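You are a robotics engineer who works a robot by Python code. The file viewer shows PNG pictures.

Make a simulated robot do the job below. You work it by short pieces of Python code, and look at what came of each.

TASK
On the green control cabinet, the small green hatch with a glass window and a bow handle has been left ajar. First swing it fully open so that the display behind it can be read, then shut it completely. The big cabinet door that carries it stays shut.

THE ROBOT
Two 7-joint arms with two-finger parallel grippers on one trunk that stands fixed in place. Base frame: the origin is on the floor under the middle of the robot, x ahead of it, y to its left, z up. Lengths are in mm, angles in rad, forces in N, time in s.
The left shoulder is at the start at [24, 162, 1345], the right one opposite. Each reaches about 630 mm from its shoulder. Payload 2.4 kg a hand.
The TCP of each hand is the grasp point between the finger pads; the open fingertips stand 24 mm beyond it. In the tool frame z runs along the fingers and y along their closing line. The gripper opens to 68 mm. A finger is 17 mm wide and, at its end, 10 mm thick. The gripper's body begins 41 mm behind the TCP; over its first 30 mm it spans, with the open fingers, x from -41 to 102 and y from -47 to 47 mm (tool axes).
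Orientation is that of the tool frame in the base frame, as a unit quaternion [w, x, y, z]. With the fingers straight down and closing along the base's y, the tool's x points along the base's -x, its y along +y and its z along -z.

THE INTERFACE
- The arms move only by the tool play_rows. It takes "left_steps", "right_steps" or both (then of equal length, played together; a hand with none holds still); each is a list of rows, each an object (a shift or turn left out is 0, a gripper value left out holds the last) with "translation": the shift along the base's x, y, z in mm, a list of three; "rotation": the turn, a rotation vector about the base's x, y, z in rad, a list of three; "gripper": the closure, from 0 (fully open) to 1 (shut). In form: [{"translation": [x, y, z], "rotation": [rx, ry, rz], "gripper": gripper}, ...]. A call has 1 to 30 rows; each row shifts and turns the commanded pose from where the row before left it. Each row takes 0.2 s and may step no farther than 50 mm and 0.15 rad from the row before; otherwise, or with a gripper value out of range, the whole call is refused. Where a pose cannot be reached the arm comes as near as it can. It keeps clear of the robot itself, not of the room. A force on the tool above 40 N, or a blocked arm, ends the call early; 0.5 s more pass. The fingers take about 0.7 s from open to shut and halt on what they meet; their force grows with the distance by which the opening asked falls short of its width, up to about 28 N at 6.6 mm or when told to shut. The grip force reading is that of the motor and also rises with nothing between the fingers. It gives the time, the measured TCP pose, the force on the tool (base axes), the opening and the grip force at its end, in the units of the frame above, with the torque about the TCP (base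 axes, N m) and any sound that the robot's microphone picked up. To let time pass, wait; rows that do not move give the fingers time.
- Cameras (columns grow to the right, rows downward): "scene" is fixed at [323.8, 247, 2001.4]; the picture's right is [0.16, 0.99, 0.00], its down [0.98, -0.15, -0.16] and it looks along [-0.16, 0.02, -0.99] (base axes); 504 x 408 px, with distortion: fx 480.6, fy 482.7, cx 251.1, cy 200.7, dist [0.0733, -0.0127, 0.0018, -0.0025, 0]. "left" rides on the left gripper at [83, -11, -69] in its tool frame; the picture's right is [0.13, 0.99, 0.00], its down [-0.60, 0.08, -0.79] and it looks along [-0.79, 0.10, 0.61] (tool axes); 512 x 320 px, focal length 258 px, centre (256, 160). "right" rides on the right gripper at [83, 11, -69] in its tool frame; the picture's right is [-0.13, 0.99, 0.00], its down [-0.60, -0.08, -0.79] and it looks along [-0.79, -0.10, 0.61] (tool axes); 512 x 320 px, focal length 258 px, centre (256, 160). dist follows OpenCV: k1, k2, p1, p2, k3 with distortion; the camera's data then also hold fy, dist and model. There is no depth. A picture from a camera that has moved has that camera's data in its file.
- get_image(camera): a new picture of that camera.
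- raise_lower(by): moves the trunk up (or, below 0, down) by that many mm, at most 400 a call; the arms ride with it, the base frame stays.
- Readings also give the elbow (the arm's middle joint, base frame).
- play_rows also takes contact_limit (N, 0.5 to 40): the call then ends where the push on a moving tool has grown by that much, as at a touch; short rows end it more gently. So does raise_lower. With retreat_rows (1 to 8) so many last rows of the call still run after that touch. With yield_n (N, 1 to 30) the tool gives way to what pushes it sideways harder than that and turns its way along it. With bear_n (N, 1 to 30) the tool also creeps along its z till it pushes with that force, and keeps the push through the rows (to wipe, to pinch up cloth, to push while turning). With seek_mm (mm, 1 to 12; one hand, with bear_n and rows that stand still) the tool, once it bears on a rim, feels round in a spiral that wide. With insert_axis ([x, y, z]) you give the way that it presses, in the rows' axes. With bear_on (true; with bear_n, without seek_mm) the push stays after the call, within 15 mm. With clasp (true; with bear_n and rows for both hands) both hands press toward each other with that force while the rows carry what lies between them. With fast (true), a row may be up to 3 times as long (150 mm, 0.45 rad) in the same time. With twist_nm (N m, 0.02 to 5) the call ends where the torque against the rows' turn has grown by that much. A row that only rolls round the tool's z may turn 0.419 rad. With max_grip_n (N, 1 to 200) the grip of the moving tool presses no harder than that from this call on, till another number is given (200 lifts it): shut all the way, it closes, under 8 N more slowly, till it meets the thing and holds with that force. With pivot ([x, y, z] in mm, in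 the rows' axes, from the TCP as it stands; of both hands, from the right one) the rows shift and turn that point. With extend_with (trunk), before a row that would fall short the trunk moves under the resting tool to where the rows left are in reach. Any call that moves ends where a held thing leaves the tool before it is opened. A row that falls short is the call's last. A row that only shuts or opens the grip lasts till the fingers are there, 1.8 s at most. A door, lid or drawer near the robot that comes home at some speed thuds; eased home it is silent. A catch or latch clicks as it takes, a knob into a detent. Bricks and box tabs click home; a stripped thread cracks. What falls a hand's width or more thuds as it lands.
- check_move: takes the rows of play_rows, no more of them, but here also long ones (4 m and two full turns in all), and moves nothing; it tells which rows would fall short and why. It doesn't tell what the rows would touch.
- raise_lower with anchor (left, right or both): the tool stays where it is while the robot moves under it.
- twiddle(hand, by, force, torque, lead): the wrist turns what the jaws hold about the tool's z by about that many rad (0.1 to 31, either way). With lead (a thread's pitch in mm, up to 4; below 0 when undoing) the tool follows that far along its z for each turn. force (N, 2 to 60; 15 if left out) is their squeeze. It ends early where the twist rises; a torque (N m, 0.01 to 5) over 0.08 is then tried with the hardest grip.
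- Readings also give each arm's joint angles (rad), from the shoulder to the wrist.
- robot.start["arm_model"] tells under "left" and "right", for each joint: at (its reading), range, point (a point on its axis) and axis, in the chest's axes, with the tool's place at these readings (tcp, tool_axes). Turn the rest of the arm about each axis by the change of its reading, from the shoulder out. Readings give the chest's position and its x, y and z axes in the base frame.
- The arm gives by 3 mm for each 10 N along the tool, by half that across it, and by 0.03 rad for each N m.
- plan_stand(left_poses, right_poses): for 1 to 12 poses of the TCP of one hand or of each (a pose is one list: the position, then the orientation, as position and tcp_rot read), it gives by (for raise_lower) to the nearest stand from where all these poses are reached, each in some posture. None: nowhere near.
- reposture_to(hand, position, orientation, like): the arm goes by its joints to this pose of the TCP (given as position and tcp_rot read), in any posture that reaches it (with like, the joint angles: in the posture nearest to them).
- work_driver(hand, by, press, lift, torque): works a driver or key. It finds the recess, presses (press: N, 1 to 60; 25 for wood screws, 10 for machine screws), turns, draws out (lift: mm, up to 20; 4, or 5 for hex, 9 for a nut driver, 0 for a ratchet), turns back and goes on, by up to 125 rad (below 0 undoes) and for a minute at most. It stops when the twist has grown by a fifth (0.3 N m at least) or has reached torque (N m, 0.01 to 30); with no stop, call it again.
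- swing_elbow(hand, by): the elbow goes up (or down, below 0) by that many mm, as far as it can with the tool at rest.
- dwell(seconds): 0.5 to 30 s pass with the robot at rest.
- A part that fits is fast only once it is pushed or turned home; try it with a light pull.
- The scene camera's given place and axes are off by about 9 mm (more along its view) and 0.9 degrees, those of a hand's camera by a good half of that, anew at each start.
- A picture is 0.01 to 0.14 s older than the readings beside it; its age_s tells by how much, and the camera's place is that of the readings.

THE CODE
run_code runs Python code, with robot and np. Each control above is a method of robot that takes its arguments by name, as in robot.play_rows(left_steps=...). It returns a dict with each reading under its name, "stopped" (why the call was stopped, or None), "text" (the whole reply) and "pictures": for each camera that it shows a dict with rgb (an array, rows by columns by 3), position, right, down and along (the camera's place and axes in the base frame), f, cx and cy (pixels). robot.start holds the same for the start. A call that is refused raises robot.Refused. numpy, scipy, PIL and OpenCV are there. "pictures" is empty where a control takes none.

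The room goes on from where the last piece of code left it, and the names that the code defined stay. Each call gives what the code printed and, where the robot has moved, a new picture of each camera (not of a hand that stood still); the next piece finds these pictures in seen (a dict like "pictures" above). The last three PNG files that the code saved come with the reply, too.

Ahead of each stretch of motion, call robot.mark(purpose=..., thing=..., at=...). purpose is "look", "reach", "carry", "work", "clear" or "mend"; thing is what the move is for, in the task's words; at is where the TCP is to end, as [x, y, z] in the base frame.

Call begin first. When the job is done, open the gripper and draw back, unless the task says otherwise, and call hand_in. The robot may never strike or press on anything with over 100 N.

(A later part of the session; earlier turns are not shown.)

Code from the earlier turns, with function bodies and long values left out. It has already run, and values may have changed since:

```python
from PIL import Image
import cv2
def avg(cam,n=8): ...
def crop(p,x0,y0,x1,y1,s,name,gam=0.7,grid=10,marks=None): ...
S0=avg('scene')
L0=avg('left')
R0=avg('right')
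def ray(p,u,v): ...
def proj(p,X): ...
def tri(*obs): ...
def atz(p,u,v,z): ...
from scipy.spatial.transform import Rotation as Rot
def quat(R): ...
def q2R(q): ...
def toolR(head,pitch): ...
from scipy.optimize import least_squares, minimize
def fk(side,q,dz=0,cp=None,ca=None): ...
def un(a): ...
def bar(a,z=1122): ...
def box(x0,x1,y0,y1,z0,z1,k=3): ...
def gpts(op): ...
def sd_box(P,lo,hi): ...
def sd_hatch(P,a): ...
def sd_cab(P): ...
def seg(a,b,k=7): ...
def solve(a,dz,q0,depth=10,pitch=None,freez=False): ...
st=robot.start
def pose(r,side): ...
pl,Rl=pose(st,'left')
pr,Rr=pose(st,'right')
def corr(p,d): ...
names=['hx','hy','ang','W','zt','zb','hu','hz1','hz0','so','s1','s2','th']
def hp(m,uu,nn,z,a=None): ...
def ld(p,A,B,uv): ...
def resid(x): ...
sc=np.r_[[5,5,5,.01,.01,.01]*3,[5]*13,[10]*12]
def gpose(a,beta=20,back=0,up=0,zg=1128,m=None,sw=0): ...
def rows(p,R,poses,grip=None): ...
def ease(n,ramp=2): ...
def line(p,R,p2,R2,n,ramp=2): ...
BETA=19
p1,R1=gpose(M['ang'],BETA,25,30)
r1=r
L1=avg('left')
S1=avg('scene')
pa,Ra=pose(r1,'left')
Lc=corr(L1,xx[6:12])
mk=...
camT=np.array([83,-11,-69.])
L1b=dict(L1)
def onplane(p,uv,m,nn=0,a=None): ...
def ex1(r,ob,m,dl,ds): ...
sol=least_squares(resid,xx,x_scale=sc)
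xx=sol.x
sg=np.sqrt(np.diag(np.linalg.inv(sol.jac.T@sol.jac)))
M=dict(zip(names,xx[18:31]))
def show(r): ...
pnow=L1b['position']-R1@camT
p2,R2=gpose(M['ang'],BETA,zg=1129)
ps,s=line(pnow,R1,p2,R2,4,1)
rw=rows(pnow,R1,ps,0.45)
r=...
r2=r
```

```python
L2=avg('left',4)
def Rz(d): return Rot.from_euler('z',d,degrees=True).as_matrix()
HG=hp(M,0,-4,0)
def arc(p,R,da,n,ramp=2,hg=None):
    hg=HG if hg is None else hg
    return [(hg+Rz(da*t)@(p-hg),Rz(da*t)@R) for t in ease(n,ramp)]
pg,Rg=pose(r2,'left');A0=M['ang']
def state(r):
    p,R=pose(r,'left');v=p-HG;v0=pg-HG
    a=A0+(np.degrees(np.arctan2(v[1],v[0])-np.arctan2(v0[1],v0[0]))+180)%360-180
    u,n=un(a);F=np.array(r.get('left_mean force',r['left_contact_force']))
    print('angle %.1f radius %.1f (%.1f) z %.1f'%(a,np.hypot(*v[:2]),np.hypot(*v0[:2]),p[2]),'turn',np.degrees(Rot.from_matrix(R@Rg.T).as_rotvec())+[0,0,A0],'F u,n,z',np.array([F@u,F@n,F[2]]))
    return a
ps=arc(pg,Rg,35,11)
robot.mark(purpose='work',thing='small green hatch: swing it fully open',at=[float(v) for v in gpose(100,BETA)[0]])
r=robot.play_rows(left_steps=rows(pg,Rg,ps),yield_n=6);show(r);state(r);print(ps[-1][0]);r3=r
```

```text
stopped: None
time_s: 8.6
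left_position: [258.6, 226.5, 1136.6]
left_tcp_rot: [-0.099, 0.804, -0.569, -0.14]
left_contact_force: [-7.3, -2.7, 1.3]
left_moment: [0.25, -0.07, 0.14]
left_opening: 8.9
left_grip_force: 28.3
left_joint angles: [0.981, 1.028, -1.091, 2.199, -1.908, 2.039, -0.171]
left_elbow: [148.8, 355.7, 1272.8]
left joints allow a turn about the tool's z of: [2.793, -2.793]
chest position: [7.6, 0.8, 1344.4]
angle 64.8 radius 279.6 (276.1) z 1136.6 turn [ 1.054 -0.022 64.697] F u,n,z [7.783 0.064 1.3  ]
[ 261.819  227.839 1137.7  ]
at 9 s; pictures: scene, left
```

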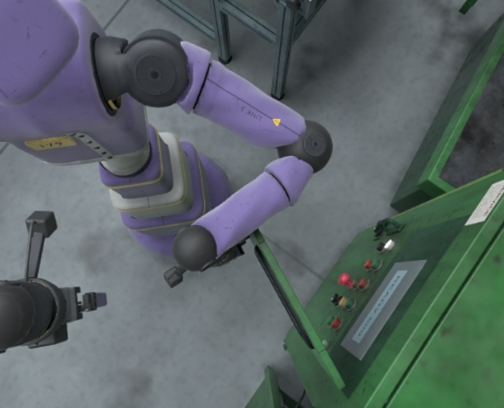

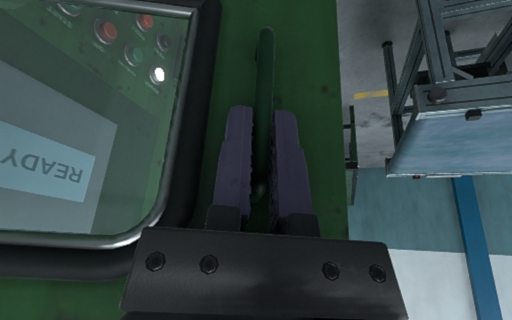

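```python
def jac(q,side='left'):
    p,R,_=fk(side,q);J=np.zeros((6,7))
    for i in range(7):
        q2=np.array(q,float);q2[i]+=1e-4;p2,R2,_=fk(side,q2)
        J[:3,i]=(p2-p)/1e-4;J[3:,i]=Rot.from_matrix(R2@R.T).as_rotvec()/1e-4*200
    return J
def ik(q,p,R,side='left'):
    q=np.array(q,float)
    for it in range(12):
        pc,Rc,_=fk(side,q);e=np.r_[p-pc,Rot.from_matrix(R@Rc.T).as_rotvec()*200]
        if np.linalg.norm(e)<0.05: break
        J=jac(q,side);q+=J.T@np.linalg.solve(J@J.T+25*np.eye(6),e)
    return q,np.linalg.norm(e)
def armclr(q,a):
    pts=fk('left',q)[2]+OFF
    return sd_hatch(np.vstack([seg(pts[1],pts[3],15),seg(pts[3],pts[4],8),seg(pts[4],pts[5],25)]),a).min()
H=hp(M,0,0,0)
def sd_hatch(P,a):
    u,n=un(a);Q=np.stack([(P-H)@u,(P-H)@n,P[:,2]],1)
    return np.minimum(sd_box(Q,[0,-10.5,973],[326,0,1243.5]),sd_box(Q,[52,-10,1035],[246,9,1182]))
q3=np.array(r3['left_joint angles']);p3,R3=pose(r3,'left')
OFF=p3-fk('left',q3)[0];print(OFF,fk('left',q3)[2]+OFF,armclr(q3,65))
# does a least-norm solver predict the drift seen?
q=np.array(r2['left_joint angles'])
for (p,R),t in zip(arc(pg,Rg,35,11),ease(11)):
    q,e=ik(q,p-OFF,R);print(round(A0+35*t),q,fk('left',q)[2][3].round(),round(armclr(q,A0+35*t)))
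q=q3.copy();pf,Rf,_=fk('left',q);cands=[]
for i in range(24):
    nv=np.linalg.svd(jac(q))[2][-1]
    if fk('left',q+nv*1e-3)[2][3][2]<fk('left',q)[2][3][2]: nv=-nv
    q,e=ik(q+nv*0.1,pf,Rf);cands.append(q.copy())
    if i%2: print(i,q,fk('left',q)[2][3].round(),round(armclr(q,65)))
for i in (9,15):
    q=cands[i];print('from',i)
    for k,(p,R) in enumerate(arc(p3,R3,45,9,0)):
        q,e=ik(q,p-OFF,R);print(70+5*k,q,fk('left',q)[2][3].round(),round(armclr(q,70+5*k)),round(e,1))
S3=avg('scene',4);L3=avg('left',4);crop(S3,150,110,400,408,4,'a.png',grid=20)
```

```text
[1.428 0.582 0.12 ] [[  25.935  101.583 1343.493]
 [  25.939  162.683 1343.465]
 [  56.369  224.223 1322.313]
 [ 150.622  355.601 1271.519]
 [ 206.419  304.851 1273.599]
 [ 276.745  173.729 1292.989]
 [ 270.736  191.182 1241.161]] 36.6173085385256
31 [ 0.671  1.758 -0.977  2.157 -1.951  1.312 -1.262] [  22.  401. 1371.] 97
34 [ 0.674  1.728 -0.963  2.195 -1.961  1.372 -1.17 ] [  26.  402. 1365.] 95
38 [ 0.68   1.67  -0.938  2.242 -1.971  1.47  -1.037] [  35.  402. 1355.] 87
42 [ 0.69   1.594 -0.915  2.277 -1.976  1.575 -0.908] [  46.  402. 1341.] 77
45 [ 0.706  1.504 -0.896  2.297 -1.977  1.685 -0.783] [  60.  399. 1326.] 66
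49 [ 0.728  1.403 -0.885  2.303 -1.975  1.793 -0.662] [  76.  395. 1309.] 56
53 [ 0.754  1.297 -0.882  2.294 -1.972  1.894 -0.545] [  93.  387. 1292.] 47
57 [ 0.783  1.19  -0.887  2.271 -1.967  1.982 -0.432] [ 111.  377. 1277.] 40
61 [ 0.813  1.086 -0.896  2.234 -1.962  2.055 -0.326] [ 128.  364. 1264.] 34
64 [ 0.833  1.019 -0.904  2.202 -1.96   2.095 -0.26 ] [ 140.  355. 1257.] 31
65 [ 0.843  0.987 -0.908  2.184 -1.959  2.113 -0.228] [ 145.  350. 1254.] 29
1 [ 1.098  1.054 -1.23   2.199 -1.868  1.974 -0.147] [ 152.  358. 1285.] 43
3 [ 1.218  1.07  -1.371  2.199 -1.833  1.912 -0.128] [ 154.  360. 1298.] 49
5 [ 1.34   1.077 -1.513  2.199 -1.802  1.851 -0.112] [ 157.  361. 1311.] 55
7 [ 1.462  1.077 -1.655  2.199 -1.771  1.79  -0.098] [ 160.  360. 1324.] 60
9 [ 1.584  1.068 -1.797  2.199 -1.742  1.729 -0.087] [ 162.  359. 1337.] 64
11 [ 1.704  1.05  -1.938  2.199 -1.712  1.664 -0.076] [ 165.  357. 1350.] 69
13 [ 1.821  1.022 -2.078  2.199 -1.682  1.594 -0.067] [ 168.  354. 1364.] 74
15 [ 1.933  0.982 -2.215  2.199 -1.649  1.517 -0.06 ] [ 171.  350. 1379.] 79
17 [ 2.038  0.93  -2.348  2.199 -1.612  1.432 -0.055] [ 175.  343. 1395.] 84
19 [ 2.133  0.864 -2.475  2.199 -1.572  1.338 -0.053] [ 179.  334. 1413.] 88
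21 [ 2.214  0.784 -2.593  2.199 -1.526  1.234 -0.055] [ 183.  322. 1430.] 92
23 [ 2.282  0.692 -2.7    2.199 -1.475  1.122 -0.064] [ 187.  306. 1447.] 96
from 9
70 [ 1.574  0.956 -1.776  2.111 -1.683  1.734  0.023] [ 183.  343. 1336.] 64 0.0
75 [ 1.565  0.851 -1.756  2.008 -1.634  1.736  0.11 ] [ 201.  325. 1334.] 64 0.0
80 [ 1.556  0.751 -1.738  1.888 -1.593  1.738  0.176] [ 217.  307. 1333.] 64 0.0
85 [ 1.548  0.655 -1.722  1.751 -1.559  1.74   0.221] [ 230.  287. 1331.] 64 0.0
90 [ 1.541  0.559 -1.708  1.595 -1.532  1.744  0.247] [ 241.  267. 1329.] 63 0.0
95 [ 1.534  0.461 -1.697  1.416 -1.511  1.749  0.253] [ 250.  245. 1328.] 63 0.0
100 [ 1.526  0.354 -1.688  1.206 -1.496  1.756  0.236] [ 257.  221. 1326.] 62 0.0
105 [ 1.518  0.226 -1.682  0.939 -1.488  1.767  0.184] [ 263.  190. 1324.] 62 0.0
110 [ 1.503  0.011 -1.689  0.482 -1.496  1.785  0.026] [ 263.  139. 1320.] 61 0.0
from 15
70 [ 1.898  0.87  -2.174  2.111 -1.569  1.504  0.036] [ 192.  331. 1381.] 80 0.0
75 [ 1.866  0.768 -2.136  2.008 -1.499  1.497  0.109] [ 209.  313. 1381.] 80 0.0
80 [ 1.836  0.673 -2.103  1.888 -1.435  1.497  0.162] [ 223.  294. 1380.] 80 0.0
85 [ 1.806  0.583 -2.075  1.751 -1.377  1.504  0.197] [ 235.  275. 1377.] 80 0.0
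90 [ 1.775  0.494 -2.051  1.595 -1.325  1.518  0.215] [ 245.  255. 1373.] 79 0.0
95 [ 1.742  0.404 -2.031  1.416 -1.279  1.54   0.216] [ 253.  235. 1367.] 78 0.0
100 [ 1.704  0.306 -2.015  1.206 -1.239  1.572  0.198] [ 260.  212. 1359.] 76 0.0
105 [ 1.656  0.188 -2.002  0.94  -1.206  1.619  0.15 ] [ 264.  184. 1349.] 73 0.0
110 [ 1.573 -0.009 -2.     0.483 -1.189  1.708  0.008] [ 263.  136. 1329.] 67 0.0
at 9 s; pictures: a.png
```

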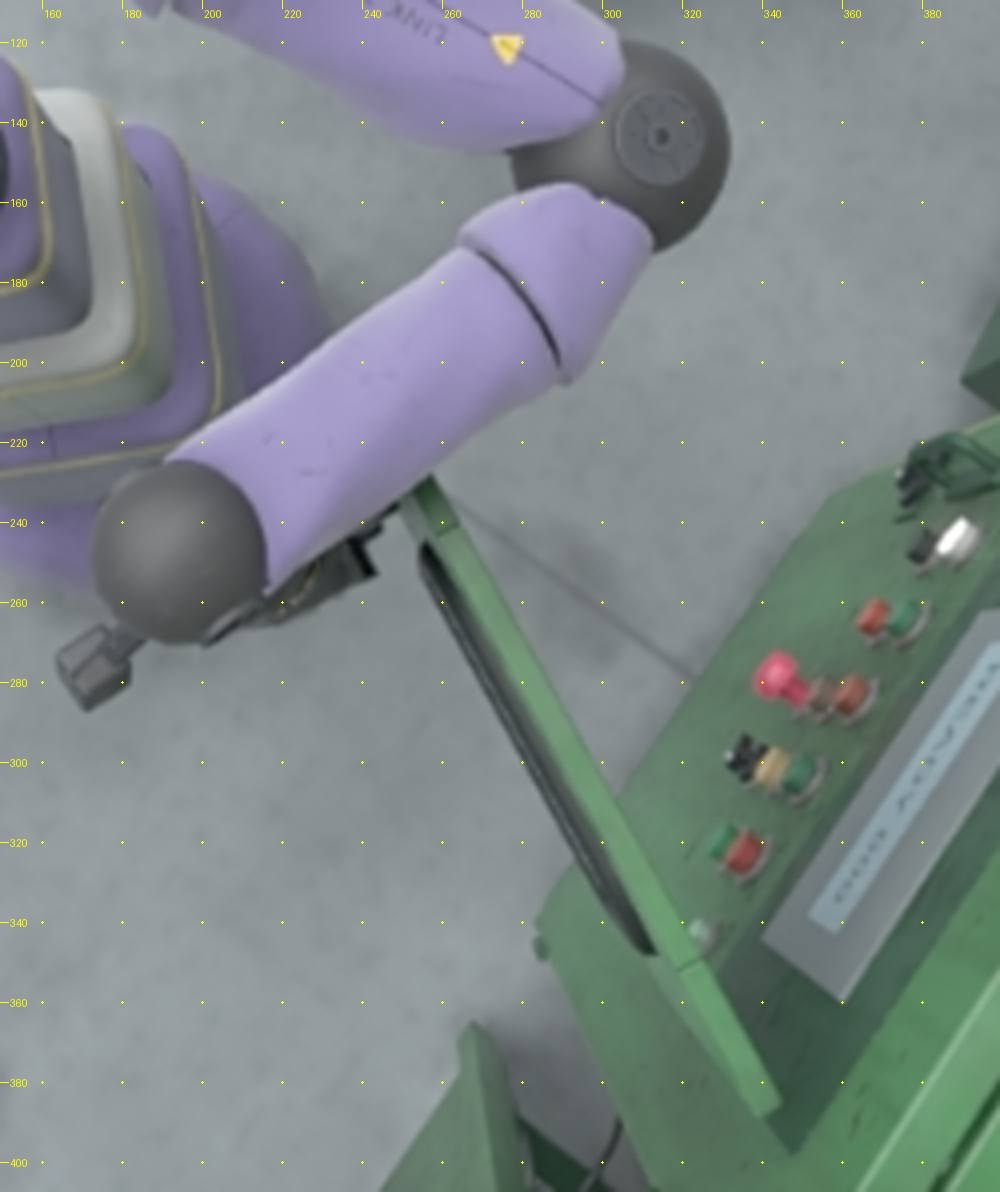

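```python
Sc=corr(S0,xx[:6])
def hatch_from_scene(o_h,o_f):
    a=atz(Sc,*o_h,M['zt']);b=atz(Sc,*o_f,M['zt']);d=b-a
    return a,b,(np.degrees(np.arctan2(d[1],d[0]))-135)%360
print(hatch_from_scene((347,390.6),(358.3,226)));print(hatch_from_scene((344.7,385.7),(264,240.7)))
a0,b0,t0=hatch_from_scene((347,390.6),(358.3,226));a1,b1,t1=hatch_from_scene((344.7,385.7),(264,240.7))
Rr2=Rz(t1-t0)[:2,:2]
for A,B in((a0,a1),(b0,b1),(pg,p3)): print('hinge',np.linalg.solve(np.eye(2)-Rr2,B[:2]-Rr2@A[:2]))
print(HG,H)
r=robot.swing_elbow(hand='left',by=90);show(r);state(r);r4=r
```

```text
(array([ 509.761,  358.661, 1243.333]), array([ 279.31 ,  421.271, 1243.333]), np.float64(29.8004195903238))
(array([ 502.797,  356.662, 1243.333]), array([ 279.104,  274.342, 1243.333]), np.float64(65.203788831606))
hinge [509.41  346.753]
hinge [509.378 347.483]
hinge [505.494 346.384]
[508.159 352.615   0.   ] [507.116 348.754   0.   ]
stopped: None
time_s: 10.2
left_position: [258.7, 226.3, 1136.6]
left_tcp_rot: [-0.096, 0.804, -0.57, -0.136]
left_contact_force: [-7.5, -3.9, 0.0]
left_moment: [-0.04, -0.15, -0.06]
left_opening: 8.9
left_grip_force: 27.9
left_joint angles: [1.841, 1.028, -2.084, 2.204, -1.669, 1.592, -0.075]
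left_elbow: [163.2, 354.3, 1363.4]
chest position: [7.8, 0.1, 1341.2]
angle 64.9 radius 279.6 (276.1) z 1136.6 turn [ 0.468 -0.011 64.609] F u,n,z [8.379 1.118 0.   ]
at 10 s; pictures: scene
```

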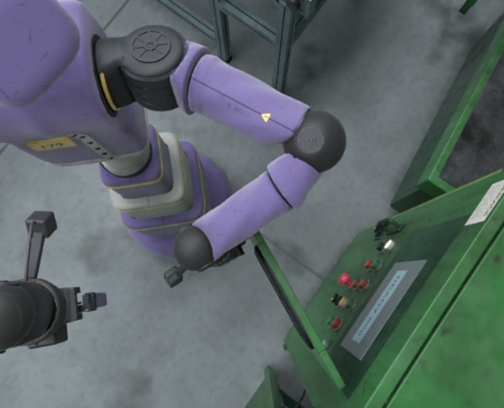

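```python
HG=np.array([508.5,346.3,0]);a=state(r4)
p4,R4=pose(r4,'left');u,n=un(a)
ps=arc(p4+1.2*u,R4,103-a,14,1)
rw=rows(p4,R4,ps)
print(robot.check_move(left_steps=rw)['text'])
r=robot.play_rows(left_steps=rw,yield_n=8,contact_limit=8);show(r);state(r);print(ps[-1][0]);r5=r
```

```text
angle 65.0 radius 277.1 (277.4) z 1136.6 turn [ 0.468 -0.011 64.609] F u,n,z [8.381 1.106 0.   ]
every row is in reach
stopped: None
time_s: 18.2
left_position: [388.2, 98.7, 1136.5]
left_tcp_rot: [-0.048, 0.946, -0.276, -0.161]
left_contact_force: [1.9, 4.4, 0.1]
left_moment: [0.03, -0.01, 0.04]
left_opening: 8.9
left_grip_force: 27.7
left_joint angles: [1.642, 0.284, -1.883, 1.127, -1.316, 1.651, 0.243]
left_elbow: [261.3, 207.3, 1344.3]
left joints allow a turn about the tool's z of: [3.142, -2.793]
chest position: [12.4, 2.1, 1342.6]
angle 103.4 radius 275.3 (277.4) z 1136.5 turn [  0.703   0.067 102.723] F u,n,z [-4.743 -0.688  0.1  ]
[ 385.073   96.843 1136.6  ]
at 18 s; pictures: scene, left
```

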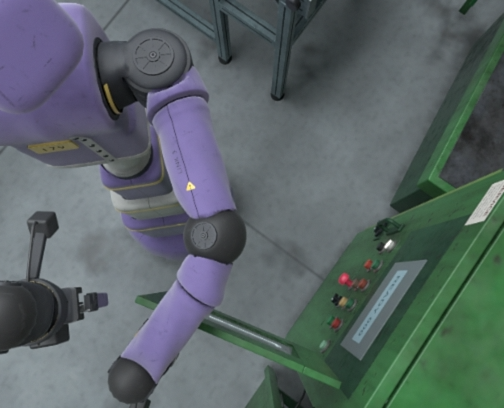

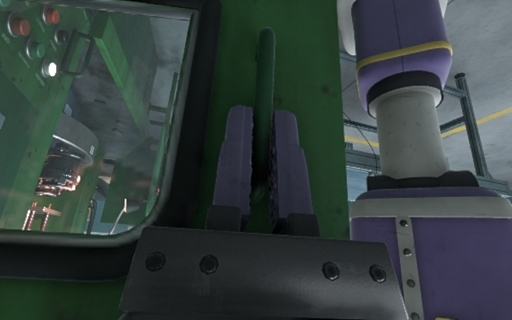

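```python
p5,R5=pose(r5,'left');a5=state(r5)
HG=np.array([508.8,347.5,0]);a5=state(r5)
ps=[(HG+Rz(t-a5)@(p5-HG),Rz(t-a5)@R5) for t in (105,107,108,109,110,110.5,111,111.5,112,113,114)]
print(robot.check_move(left_steps=rows(p5,R5,ps))['text'])
q=np.array(r5['left_joint angles']);OFF=p5-fk('left',q)[0];print(OFF)
Gr=gpts(68)@Rr.T+pr
for p,R in ps:
    for k in range(4): q,e=ik(q,p-OFF,R)
    pts=fk('left',q)[2]+OFF;arm=np.vstack([seg(pts[1],pts[3],15),seg(pts[3],pts[4],8),seg(pts[4],pts[5],25)])
    print(q,round(e,1),round(np.linalg.norm(pts[5]-pts[1]),1),np.linalg.norm(arm[:,None]-Gr[None],axis=2).min().round())
for t in (111,112,113,114,115):
    p,R=HG+Rz(t-a5)@(p5-HG),Rz(t-a5)@R5
    print(t,robot.plan_stand(left_poses=[[float(v) for v in p]+quat(R)])['text'])
S5=avg('scene',4);crop(S5,60,260,380,408,4,'a.png',grid=20)
```

```text
angle 103.4 radius 275.3 (277.4) z 1136.5 turn [  0.703   0.067 102.723] F u,n,z [-4.743 -0.688  0.1  ]
angle 103.2 radius 276.5 (277.5) z 1136.5 turn [  0.703   0.067 102.723] F u,n,z [-4.741 -0.705  0.1  ]
left hand would fall short: row 10, 11 (row 10: the arm is stretched; short by 4.0 mm and 0.017 rad; no clear posture reaches the last pose from here; it does with the tool turned by [0.192, -0.471, -0.122] rad about the base axes; with extend_with the robot looks for a place from which the rows are in reach)
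[ 5.596  2.575 -5.683]
[ 1.629  0.237 -1.88   1.024 -1.306  1.668  0.217] 0.0 426.9 85.0
[ 1.614  0.182 -1.877  0.903 -1.299  1.684  0.19 ] 0.0 436.9 85.0
[ 1.605  0.151 -1.876  0.835 -1.296  1.693  0.171] 0.0 441.9 84.0
[ 1.596  0.117 -1.875  0.758 -1.294  1.704  0.149] 0.0 446.9 83.0
[ 1.584  0.077 -1.875  0.668 -1.293  1.716  0.12 ] 0.0 451.8 80.0
[ 1.578  0.053 -1.876  0.616 -1.293  1.724  0.101] 0.0 454.3 78.0
[ 1.57   0.026 -1.877  0.556 -1.293  1.732  0.079] 0.0 456.8 75.0
[ 1.56  -0.007 -1.878  0.482 -1.295  1.742  0.049] 0.0 459.3 72.0
[ 1.546 -0.056 -1.882  0.375 -1.298  1.757  0.003] 0.0 461.8 66.0
[ 1.553 -0.039 -1.877  0.409 -1.291  1.748  0.036] 3.7 461.1 68.0
[ 1.589  0.085 -1.841  0.673 -1.283  1.717  0.19 ] 9.0 451.6 81.0
111 by: None
112 by: None
113 by: None
114 by: None
115 by: None
at 18 s; pictures: scene, a.png
```

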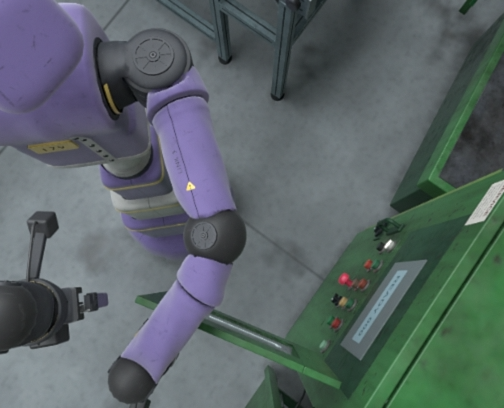

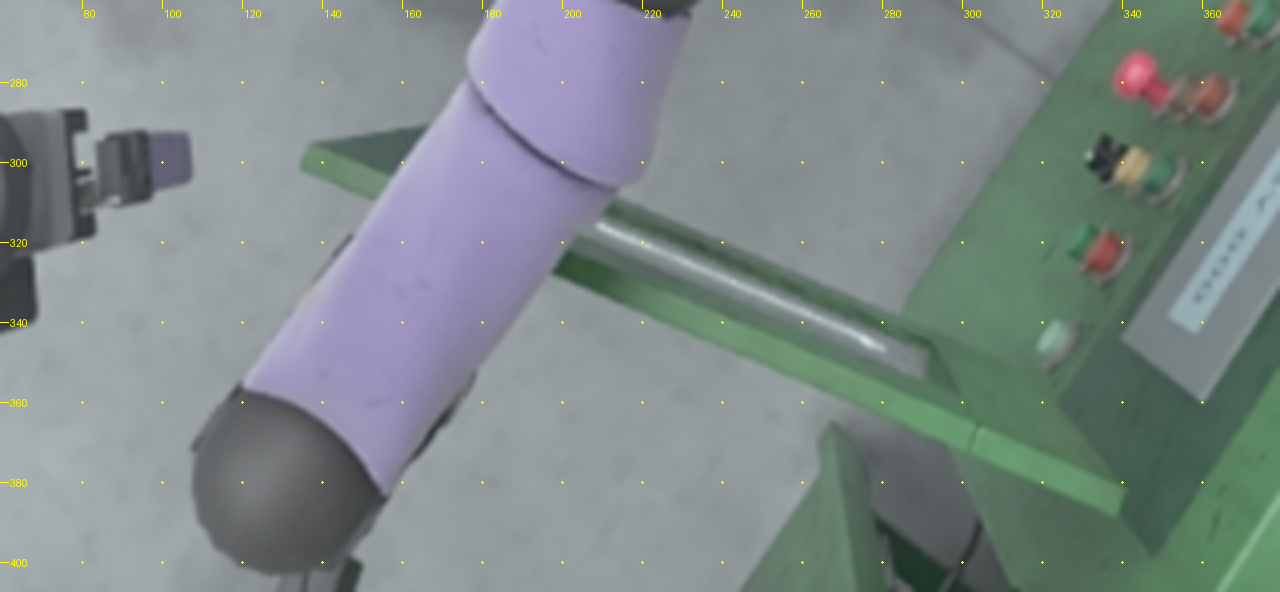

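```python
print(hatch_from_scene((339,388.5),(134.3,301.5)))
ps=arc(p5,R5,111.6-a5,8,0)
r=robot.play_rows(left_steps=rows(p5,R5,ps),contact_limit=6);show(r);state(r);print(ps[-1][0]);r6=r
S6=avg('scene',4);crop(S6,60,260,380,408,4,'a.png',grid=20)
```

```text
(array([ 505.288,  347.791, 1243.333]), array([ 337.514,   68.623, 1243.333]), np.float64(103.99504886710065))
stopped: stopped in row 7 (left hand): the force on the tool changed by as much as was asked; the commanded pose now lies on the row's line, as far along as the tool got
time_s: 20.1
left_position: [415.2, 88.4, 1137.9]
left_tcp_rot: [-0.039, 0.959, -0.225, -0.167]
left_contact_force: [0.0, 3.8, -0.4]
left_moment: [0.03, -0.09, 0.03]
left_opening: 8.9
left_grip_force: 28.3
left_joint angles: [1.592, 0.113, -1.874, 0.747, -1.299, 1.705, 0.147]
left_elbow: [265.1, 164.4, 1332.4]
left joints allow a turn about the tool's z of: [3.142, -2.967]
chest position: [11.0, 1.9, 1340.9]
stopped in row 7 (left hand): the force on the tool changed by as much as was asked; the commanded pose now lies on the row's line, as far along as the tool got
angle 109.2 radius 275.5 (277.5) z 1137.9 turn [  1.047   0.414 108.865] F u,n,z [-3.421 -1.655 -0.4  ]
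[ 425.905   83.731 1136.5  ]
at 20 s; pictures: scene, left, a.png
```

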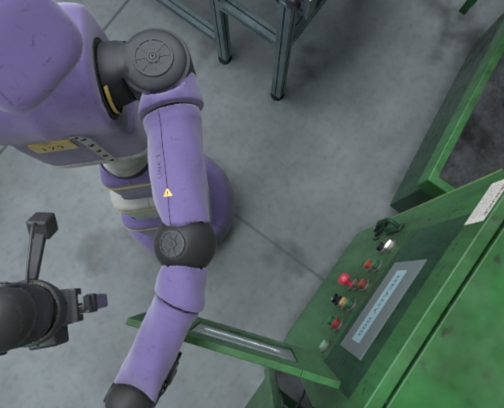

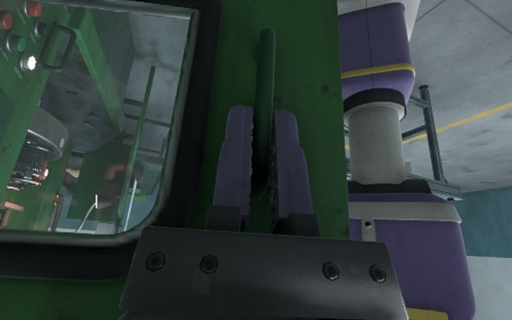

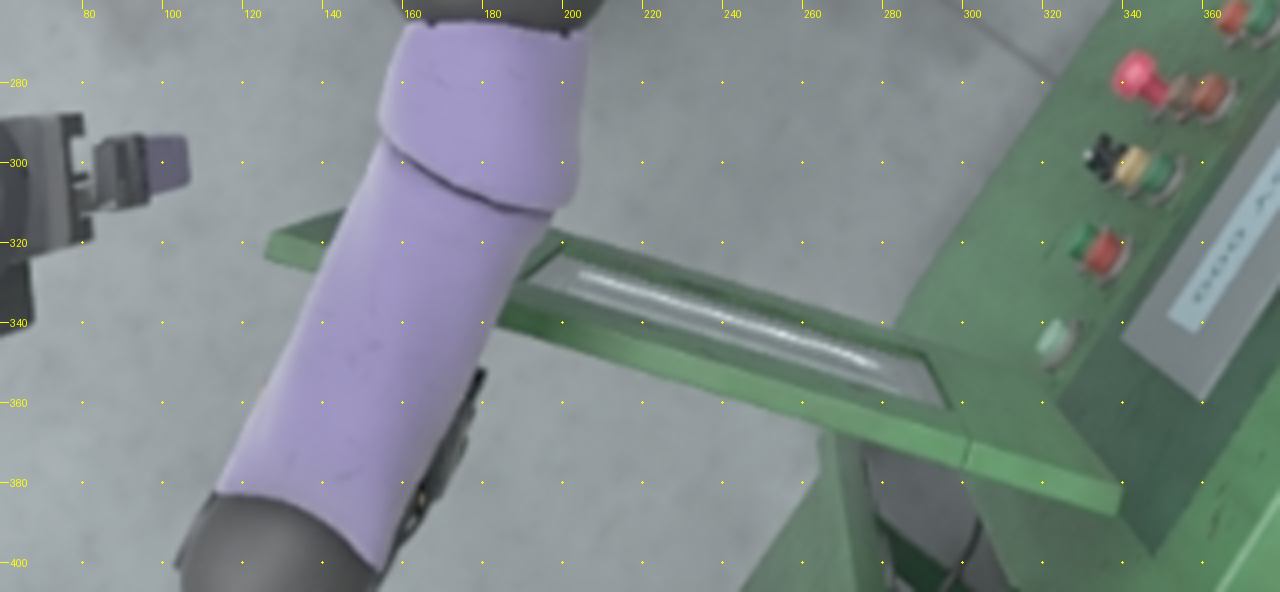

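```python
print(hatch_from_scene((338.5,388.3),(125.3,323.8)))
q=np.array(r6['left_joint angles']);p6,R6=pose(r6,'left');OFF=p6-fk('left',q)[0]
print('arm axis to hatch',armclr(q,110),'gripper to cabinet',sd_cab(gpts(9)@R6.T+p6).min())
print('box on next machine',tri((corr(R0,xx[12:18]),313.5,185),(corr(L0,xx[6:12]),164.5,227)))
r=robot.dwell(seconds=1.5);show(r);state(r);r7=r
S7=avg('scene',4)
im=Image.fromarray(S7['rgb'][240:380,320:460]).resize((840,840),Image.BICUBIC).rotate(125,Image.BICUBIC);im.save('a.png')
```

```text
(array([ 504.917,  347.129, 1243.333]), array([ 367.16 ,   52.117, 1243.333]), np.float64(109.96960098927798))
arm axis to hatch 66.60269025666214 gripper to cabinet 226.0568958326999
box on next machine (array([951.878, 107.141, 977.508]), [2.1, 2.1])
stopped: None
time_s: 21.6
left_position: [413.2, 88.5, 1135.9]
left_tcp_rot: [-0.038, 0.96, -0.225, -0.164]
left_contact_force: [1.9, 5.2, 4.1]
left_mean force: [1.98, 5.63, 3.6]
left_moment: [0.25, 0.09, -0.01]
left_opening: 8.9
left_grip_force: 27.8
left_joint angles: [1.597, 0.126, -1.873, 0.775, -1.299, 1.698, 0.164]
left_elbow: [266.4, 167.5, 1333.4]
chest position: [11.5, 1.8, 1341.9]
angle 108.8 radius 276.1 (277.5) z 1135.9 turn [  0.664   0.276 108.898] F u,n,z [-5.926 -0.71   3.6  ]
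at 22 s; pictures: scene, a.png
```

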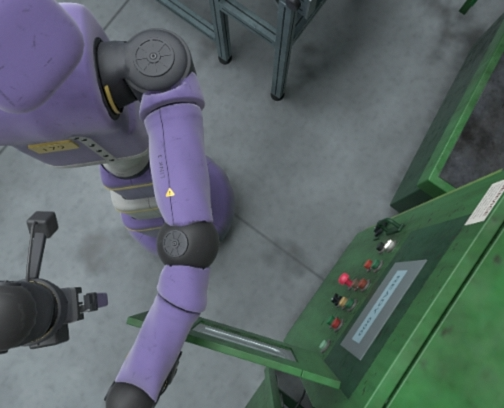

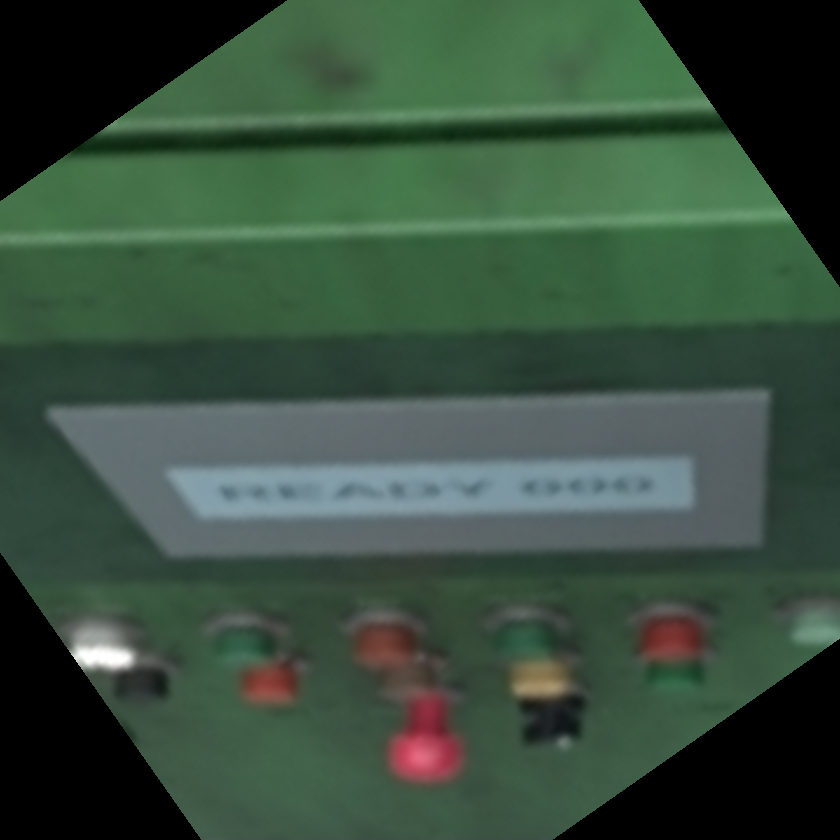

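```python
def shift(A,B,x0,y0,x1,y1):
    a=A['f32'][y0:y1,x0:x1].mean(2).astype(np.float32);b=B['f32'][y0:y1,x0:x1].mean(2).astype(np.float32)
    w=np.eye(2,3,dtype=np.float32)
    try:
        c,w=cv2.findTransformECC(a,b,w,cv2.MOTION_TRANSLATION,(3,100,1e-6),None,1)
        return w[:,2].round(2),round(c,3)
    except Exception as e: return None
S7=avg('scene',8);L7=avg('left',6)
for nm,S in (('65',S3),('104',S5),('110a',S6),('110b',S7)):
    print(nm,'label',shift(S0,S,455,165,504,235),'handle',shift(S0,S,368,214,408,255),'floor ref',shift(S0,S,400,130,470,180))
print('hatch tip 6->7',shift(S6,S7,120,310,136,330),shift(S6,S7,215,330,300,385))
L5={'f32':r5['pictures']['left']['rgb'].astype(float)} if r5['pictures'] else None
for nm,rr in (('65',r3),('104',r5),('110',r6)):
    if 'left' in rr['pictures']:
        LL={'f32':rr['pictures']['left']['rgb'].astype(float)}
        print(nm,shift(L7,LL,240,15,300,100),shift(L7,LL,120,200,175,225))
crop(L2,170,0,360,240,3,'a.png',gam=0.55,grid=20);crop(L3,170,0,360,240,3,'b.png',gam=0.55,grid=20);crop(L7,170,0,360,240,3,'c.png',gam=0.55,grid=20)
Image.fromarray(np.hstack([np.array(Image.open(f)) for f in('a.png','b.png','c.png')])).save('d.png')
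import os
for f in('a.png','b.png','c.png'): os.remove(f)
Image.fromarray(np.clip(128+3*(S7['f32']-S0['f32']),0,255).astype(np.uint8)).resize((1008,816)).save('e.png')
print(r6['text'])
```

```text
65 label (array([-0.13,  0.09], dtype=float32), 0.997) handle (array([0.03, 0.08], dtype=float32), 0.995) floor ref (array([-0.03, -0.02], dtype=float32), 0.999)
104 label (array([-0.14,  0.02], dtype=float32), 0.997) handle (array([-0.  ,  0.01], dtype=float32), 0.994) floor ref (array([-0.01, -0.  ], dtype=float32), 0.997)
110a label (array([-0.72, -0.32], dtype=float32), 0.992) handle (array([-0.35, -0.24], dtype=float32), 0.97) floor ref (array([ 0.  , -0.02], dtype=float32), 0.997)
110b label (array([-0.38, -0.07], dtype=float32), 0.993) handle (array([-0.16, -0.06], dtype=float32), 0.987) floor ref (array([ 0.03, -0.01], dtype=float32), 0.997)
hatch tip 6->7 (array([ 0.92, -0.94], dtype=float32), 0.913) (array([ 0.24, -0.25], dtype=float32), 0.983)
time_s: 20.1
left_position: [415.2, 88.4, 1137.9]
left_tcp_rot: [-0.039, 0.959, -0.225, -0.167]
left_contact_force: [0.0, 3.8, -0.4]
left_moment: [0.03, -0.09, 0.03]
left_opening: 8.9
left_grip_force: 28.3
left_joint angles: [1.592, 0.113, -1.874, 0.747, -1.299, 1.705, 0.147]
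left_elbow: [265.1, 164.4, 1332.4]
right_position: [327.5, 7.8, 1340.5]
right_tcp_rot: [-0.001, 0.0, 1.0, -0.002]
right_contact_force: [0.1, -0.1, -0.3]
right_moment: [-0.01, -0.03, 0.0]
right_opening: 67.9
right_grip_force: 0.0
right_joint angles: [1.998, 0.227, -1.428, 1.452, -1.192, 1.838, -1.838]
right_elbow: [241.1, -188.3, 1441.5]
left joints allow a turn about the tool's z of: [3.142, -2.967]
trunk travel left (down, up): [-554.0, 295.0]
chest position: [11.0, 1.9, 1340.9]
chest axes: [[0.9997, -0.0002, -0.0233], [0.0001, 1.0, -0.0016], [0.0233, 0.0016, 0.9997]]
stopped in row 7 (left hand): the force on the tool changed by as much as was asked; the commanded pose now lies on the row's line, as far along as the tool got
at 22 s; pictures: d.png, e.png
```

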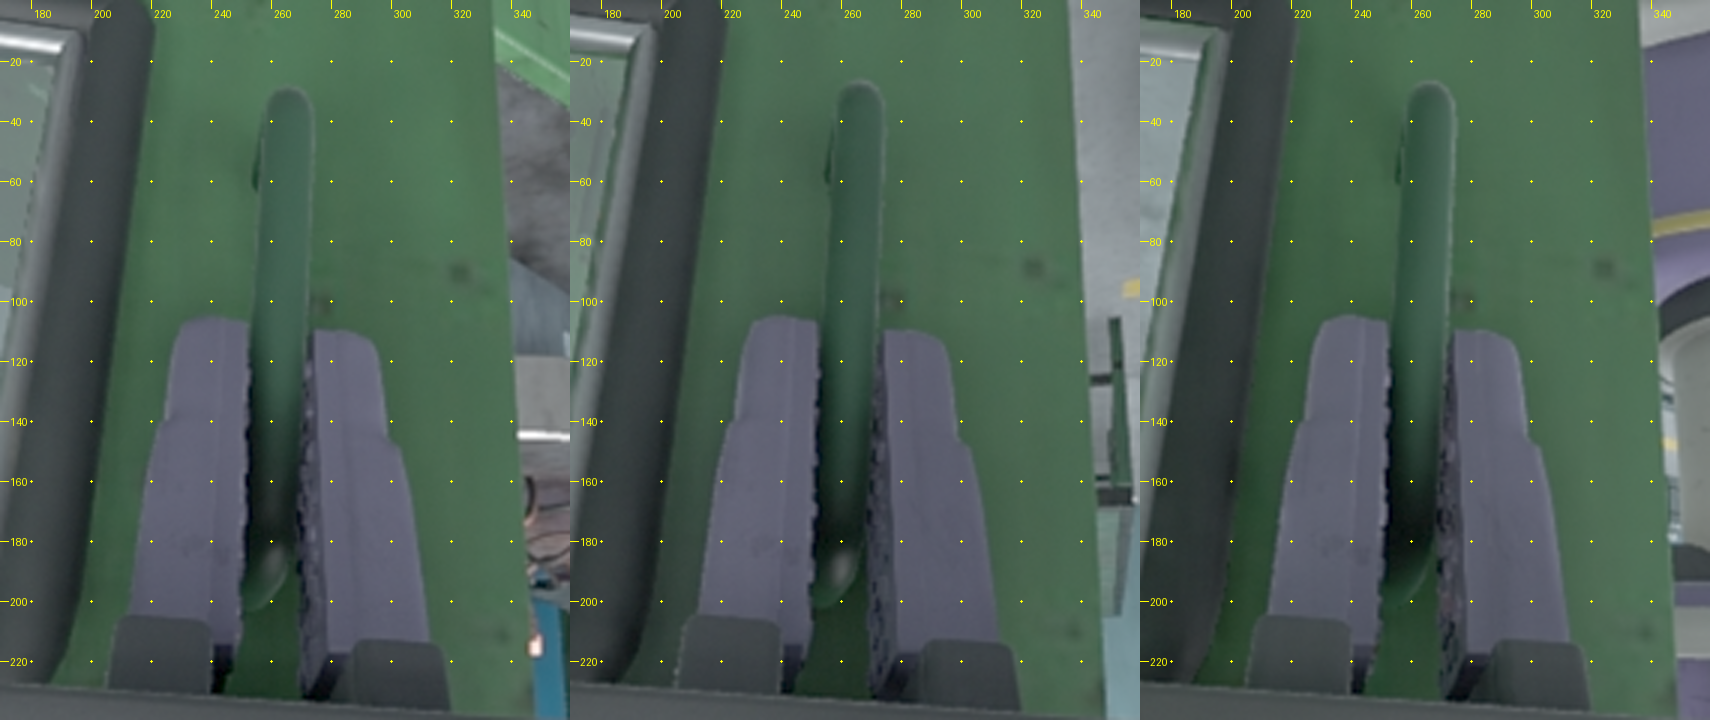

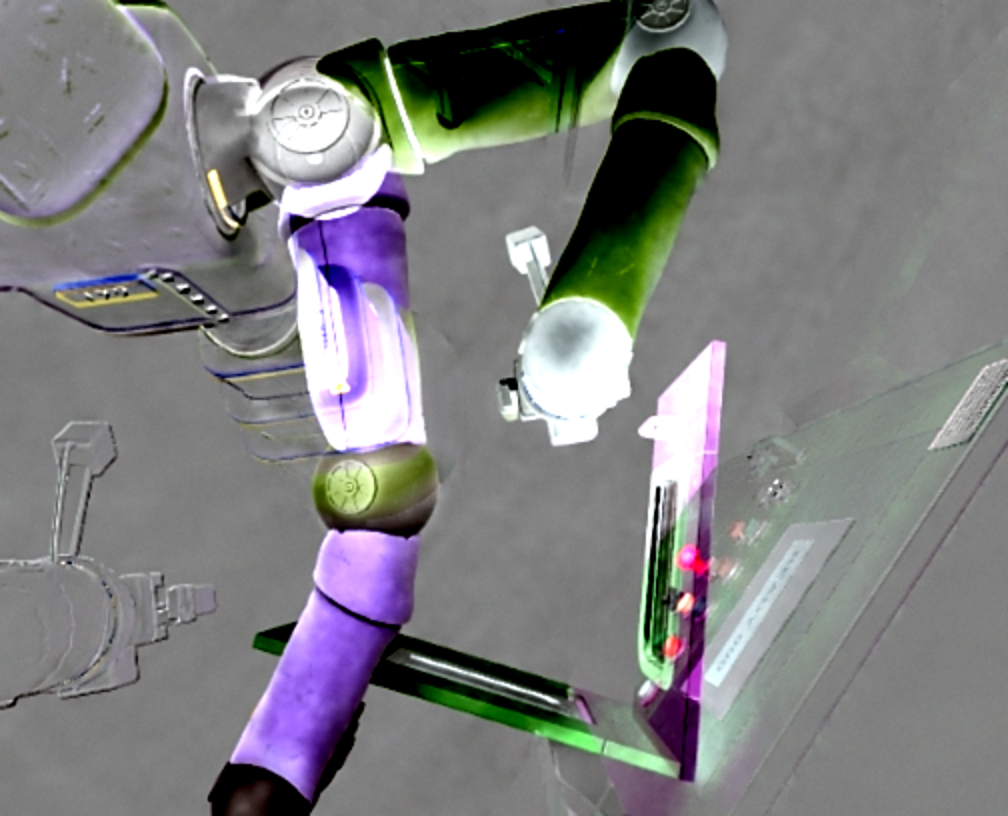

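```python
p7,R7=pose(r7,'left');a7=state(r7);u,n=un(a7)
q=np.array(r7['left_joint angles']);OFF=p7-fk('left',q)[0]
N=28
ps=arc(p7-1.0*u+[0,0,1.],R7,7-a7,N,3)
for (p,R),t in zip(ps,ease(N,3)):
    a=a7+(7-a7)*t
    q,e=ik(q,p-OFF,R);pts=fk('left',q)[2]+OFF
    print(round(a),q,pts[3].round(),round(armclr(q,a)),round(sd_cab(seg(pts[3],pts[5])).min()))
rw_close=rows(p7,R7,ps)
print(robot.check_move(left_steps=rows(p7,R7,ps+arc(*ps[-1],-9,2,0)))['text'])
pe,Re=arc(*ps[-1],-7,1,0)[0];print(pe,sd_cab(gpts(37)@Re.T+pe).min())
```

```text
angle 108.8 radius 276.1 (277.5) z 1135.9 turn [  0.664   0.276 108.898] F u,n,z [-5.926 -0.71   3.6  ]
108 [ 1.605  0.157 -1.871  0.833 -1.296  1.696  0.171] [ 270.  177. 1334.] 67 264
106 [ 1.621  0.217 -1.874  0.966 -1.302  1.679  0.204] [ 269.  192. 1337.] 68 265
103 [ 1.642  0.292 -1.88   1.13  -1.315  1.658  0.236] [ 266.  210. 1342.] 70 267
99 [ 1.665  0.379 -1.89   1.313 -1.335  1.636  0.257] [ 261.  230. 1347.] 71 271
95 [ 1.686  0.457 -1.902  1.47  -1.36   1.621  0.262] [ 255.  248. 1351.] 72 266
90 [ 1.705  0.531 -1.915  1.609 -1.389  1.61   0.255] [ 248.  265. 1354.] 73 260
86 [ 1.723  0.605 -1.931  1.734 -1.422  1.603  0.237] [ 239.  281. 1356.] 74 255
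82 [ 1.741  0.679 -1.949  1.847 -1.458  1.599  0.207] [ 230.  296. 1358.] 74 251
78 [ 1.759  0.755 -1.968  1.949 -1.499  1.599  0.166] [ 219.  311. 1360.] 74 248
74 [ 1.777  0.835 -1.99   2.041 -1.543  1.602  0.111] [ 207.  326. 1360.] 74 247
70 [ 1.796  0.918 -2.014  2.121 -1.592  1.607  0.043] [ 192.  340. 1360.] 73 247
66 [ 1.816  1.007 -2.039  2.189 -1.645  1.615 -0.042] [ 176.  354. 1359.] 73 248
62 [ 1.837  1.101 -2.065  2.245 -1.702  1.624 -0.144] [ 157.  368. 1357.] 72 251
58 [ 1.859  1.2   -2.089  2.287 -1.762  1.634 -0.265] [ 137.  379. 1354.] 71 257
54 [ 1.882  1.302 -2.11   2.314 -1.822  1.642 -0.403] [ 115.  389. 1349.] 70 265
50 [ 1.903  1.405 -2.124  2.325 -1.881  1.647 -0.558] [  92.  397. 1343.] 69 274
46 [ 1.922  1.504 -2.13   2.321 -1.935  1.644 -0.726] [  70.  402. 1337.] 69 267
42 [ 1.936  1.593 -2.126  2.301 -1.981  1.633 -0.901] [  50.  404. 1330.] 72 257
38 [ 1.946  1.669 -2.114  2.265 -2.016  1.61  -1.077] [  33.  405. 1324.] 78 246
33 [ 1.951  1.728 -2.098  2.215 -2.039  1.576 -1.251] [  20.  405. 1320.] 86 233
29 [ 1.955  1.769 -2.082  2.152 -2.049  1.533 -1.418] [  11.  404. 1316.] 94 220
25 [ 1.957  1.793 -2.067  2.077 -2.046  1.484 -1.579] [   6.  403. 1315.] 98 205
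21 [ 1.96   1.799 -2.058  1.99  -2.032  1.43  -1.735] [   4.  403. 1314.] 98 190
17 [ 1.963  1.79  -2.054  1.893 -2.006  1.374 -1.887] [   6.  403. 1315.] 98 173
13 [ 1.966  1.766 -2.056  1.785 -1.968  1.315 -2.036] [  12.  404. 1317.] 98 156
10 [ 1.969  1.739 -2.063  1.696 -1.931  1.269 -2.149] [  18.  404. 1319.] 98 143
8 [ 1.969  1.716 -2.07   1.633 -1.902  1.238 -2.224] [  23.  405. 1321.] 98 134
7 [ 1.97   1.703 -2.074  1.6   -1.885  1.223 -2.263] [  26.  405. 1322.] 97 129
every row is in reach
[ 295.093  520.709 1136.9  ] 23.178556118084003
at 22 s; pictures: scene
```

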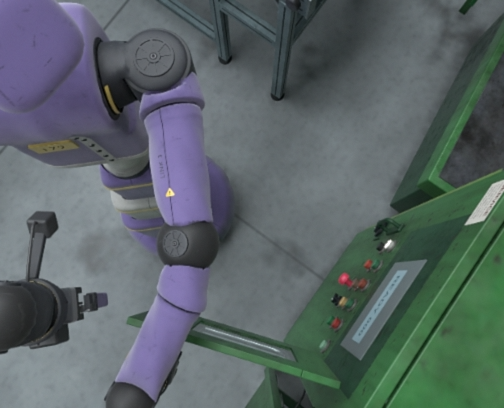

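```python
robot.mark(purpose='work',thing='small green hatch: shut it completely',at=[float(v) for v in pe])
r=robot.play_rows(left_steps=rw_close,yield_n=7);show(r);a8=state(r);r8=r
if not r['stopped'] and 3<a8<11 and np.linalg.norm(r['left_contact_force'])<14:
    p8,R8=pose(r8,'left')
    ps=arc(p8,R8,-2.5-a8,12,0)
    r=robot.play_rows(left_steps=rows(p8,R8,ps),contact_limit=12);show(r);state(r);r9=r
```

```text
stopped: None
time_s: 27.6
left_position: [273.1, 491.9, 1137.4]
left_tcp_rot: [0.146, -0.434, 0.886, 0.072]
left_contact_force: [-4.5, 0.7, 1.5]
left_moment: [-0.27, -0.04, -0.06]
left_opening: 8.9
left_grip_force: 27.9
left_joint angles: [1.789, 1.689, -1.927, 1.602, -1.862, 1.197, -2.243]
left_elbow: [23.5, 404.2, 1332.3]
left joints allow a turn about the tool's z of: [0.698, -5.236]
chest position: [8.2, 4.7, 1342.0]
angle 7.6 radius 276.4 (277.5) z 1137.4 turn [ 0.015 -0.026  7.476] F u,n,z [3.998 2.18  1.5  ]
stopped: stopped in row 12 (left hand): the force on the tool changed by as much as was asked; the commanded pose now lies on the row's line, as far along as the tool got
time_s: 30.5
left_position: [293.4, 521.4, 1137.3]
left_tcp_rot: [0.15, -0.363, 0.918, 0.058]
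left_contact_force: [-8.7, -5.2, 2.0]
left_moment: [-0.22, 0.06, -0.01]
left_opening: 8.9
left_grip_force: 28.0
left_joint angles: [1.754, 1.566, -1.937, 1.299, -1.681, 1.093, -2.601]
left_elbow: [49.9, 399.3, 1335.1]
left joints allow a turn about the tool's z of: [0.349, -5.585]
chest position: [6.7, 0.7, 1341.1]
heard: click
stopped in row 12 (left hand): the force on the tool changed by as much as was asked; the commanded pose now lies on the row's line, as far along as the tool got
angle 0.1 radius 276.8 (277.5) z 1137.3 turn [-0.288 -0.067 -1.6  ] F u,n,z [2.497 9.823 2.   ]
at 30 s; pictures: scene, left
```

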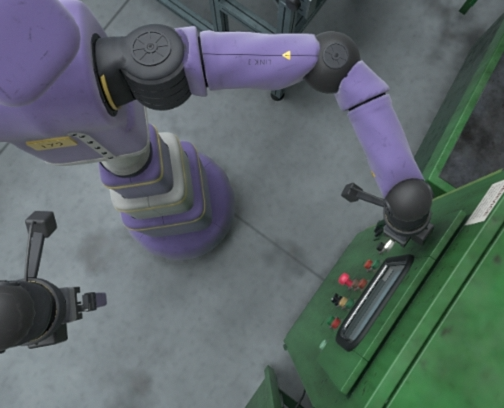

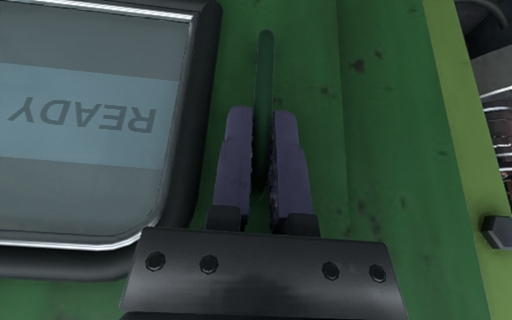

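```python
p9,R9=pose(r9,'left');u,n=un(0)
pend=p9+100*n+[0,0,60]
robot.mark(purpose='clear',thing='bow handle of the small green hatch',at=[float(v) for v in pend])
ps,s=line(p9,R9,pend,R9,7,2)
rw=[{'gripper':0.45}]+rows(p9,R9,ps,np.clip(0.45*(1-s),0,1))
c=robot.check_move(left_steps=rw)['text'];print(c)
if 'every row' in c:
    r=robot.play_rows(left_steps=rw);show(r)
SE=avg('scene',8);LE=avg('left',4)
print('big door: label',shift(S0,SE,470,165,504,215),'edge',shift(S0,SE,400,300,470,400))
crop(SE,320,170,504,408,5,'a.png',marks=proj(Sc,[hp(M,uu,nn,M['zt'],0)+[0,1,0] for uu in(0,160,M['W']) for nn in(0,-M['th'])]))
```

```text
every row is in reach
stopped: None
time_s: 33.7
left_position: [224.4, 452.5, 1198.1]
left_tcp_rot: [0.153, -0.36, 0.918, 0.063]
left_contact_force: [-0.2, -0.5, 0.7]
left_moment: [-0.01, 0.01, -0.01]
left_opening: 66.0
left_grip_force: 0.0
left_joint angles: [1.819, 1.95, -1.656, 1.983, -1.836, 1.485, -2.367]
left_elbow: [-37.3, 396.1, 1324.8]
left joints allow a turn about the tool's z of: [0.524, -5.411]
chest position: [9.0, 2.5, 1341.3]
big door: label (array([ 0.04, -0.04], dtype=float32), 0.999) edge (array([ 0.02, -0.01], dtype=float32), 0.961)
at 34 s; pictures: scene, left, a.png
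```

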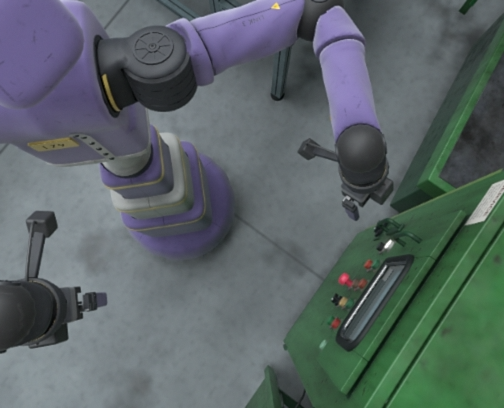

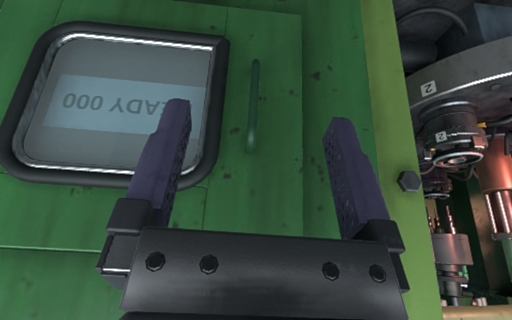

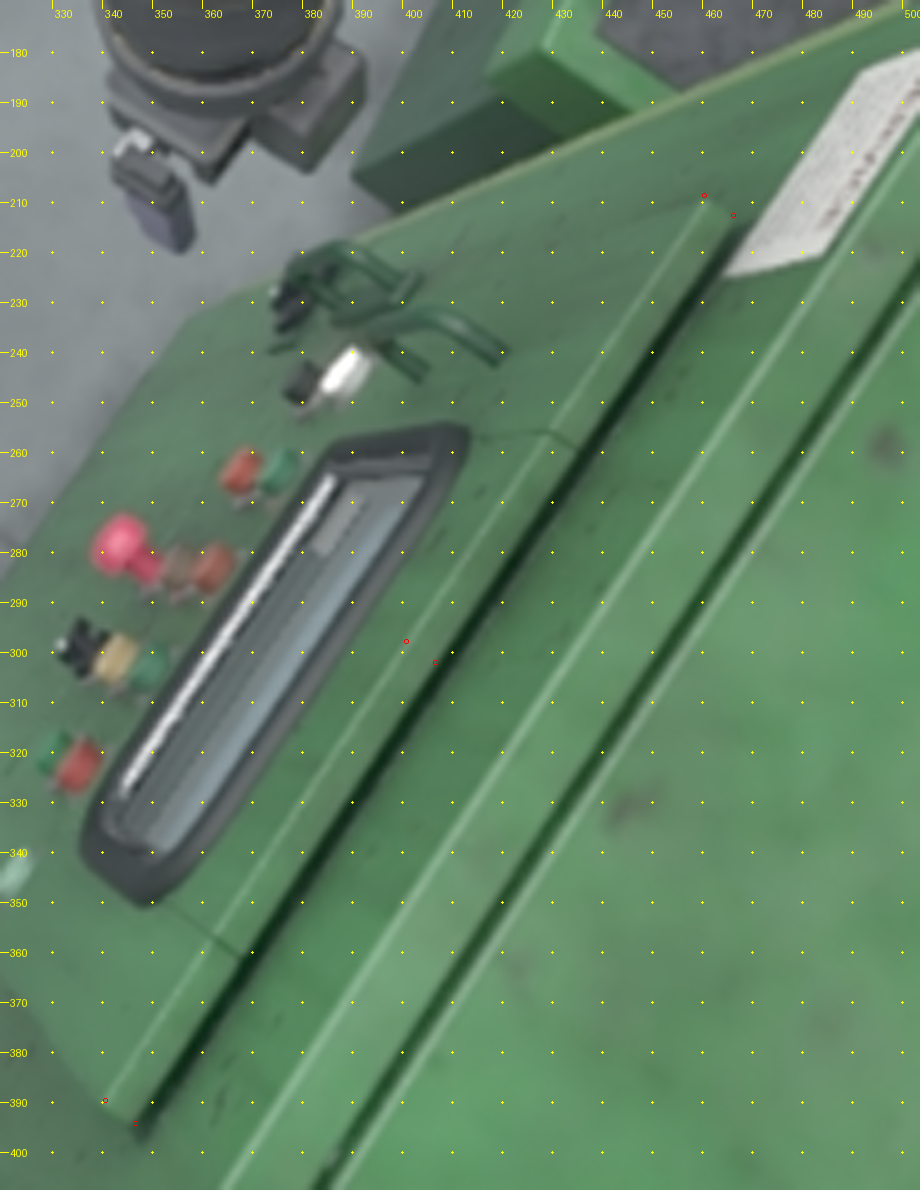

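Request:
hand_in()

```text
Handed in.
```

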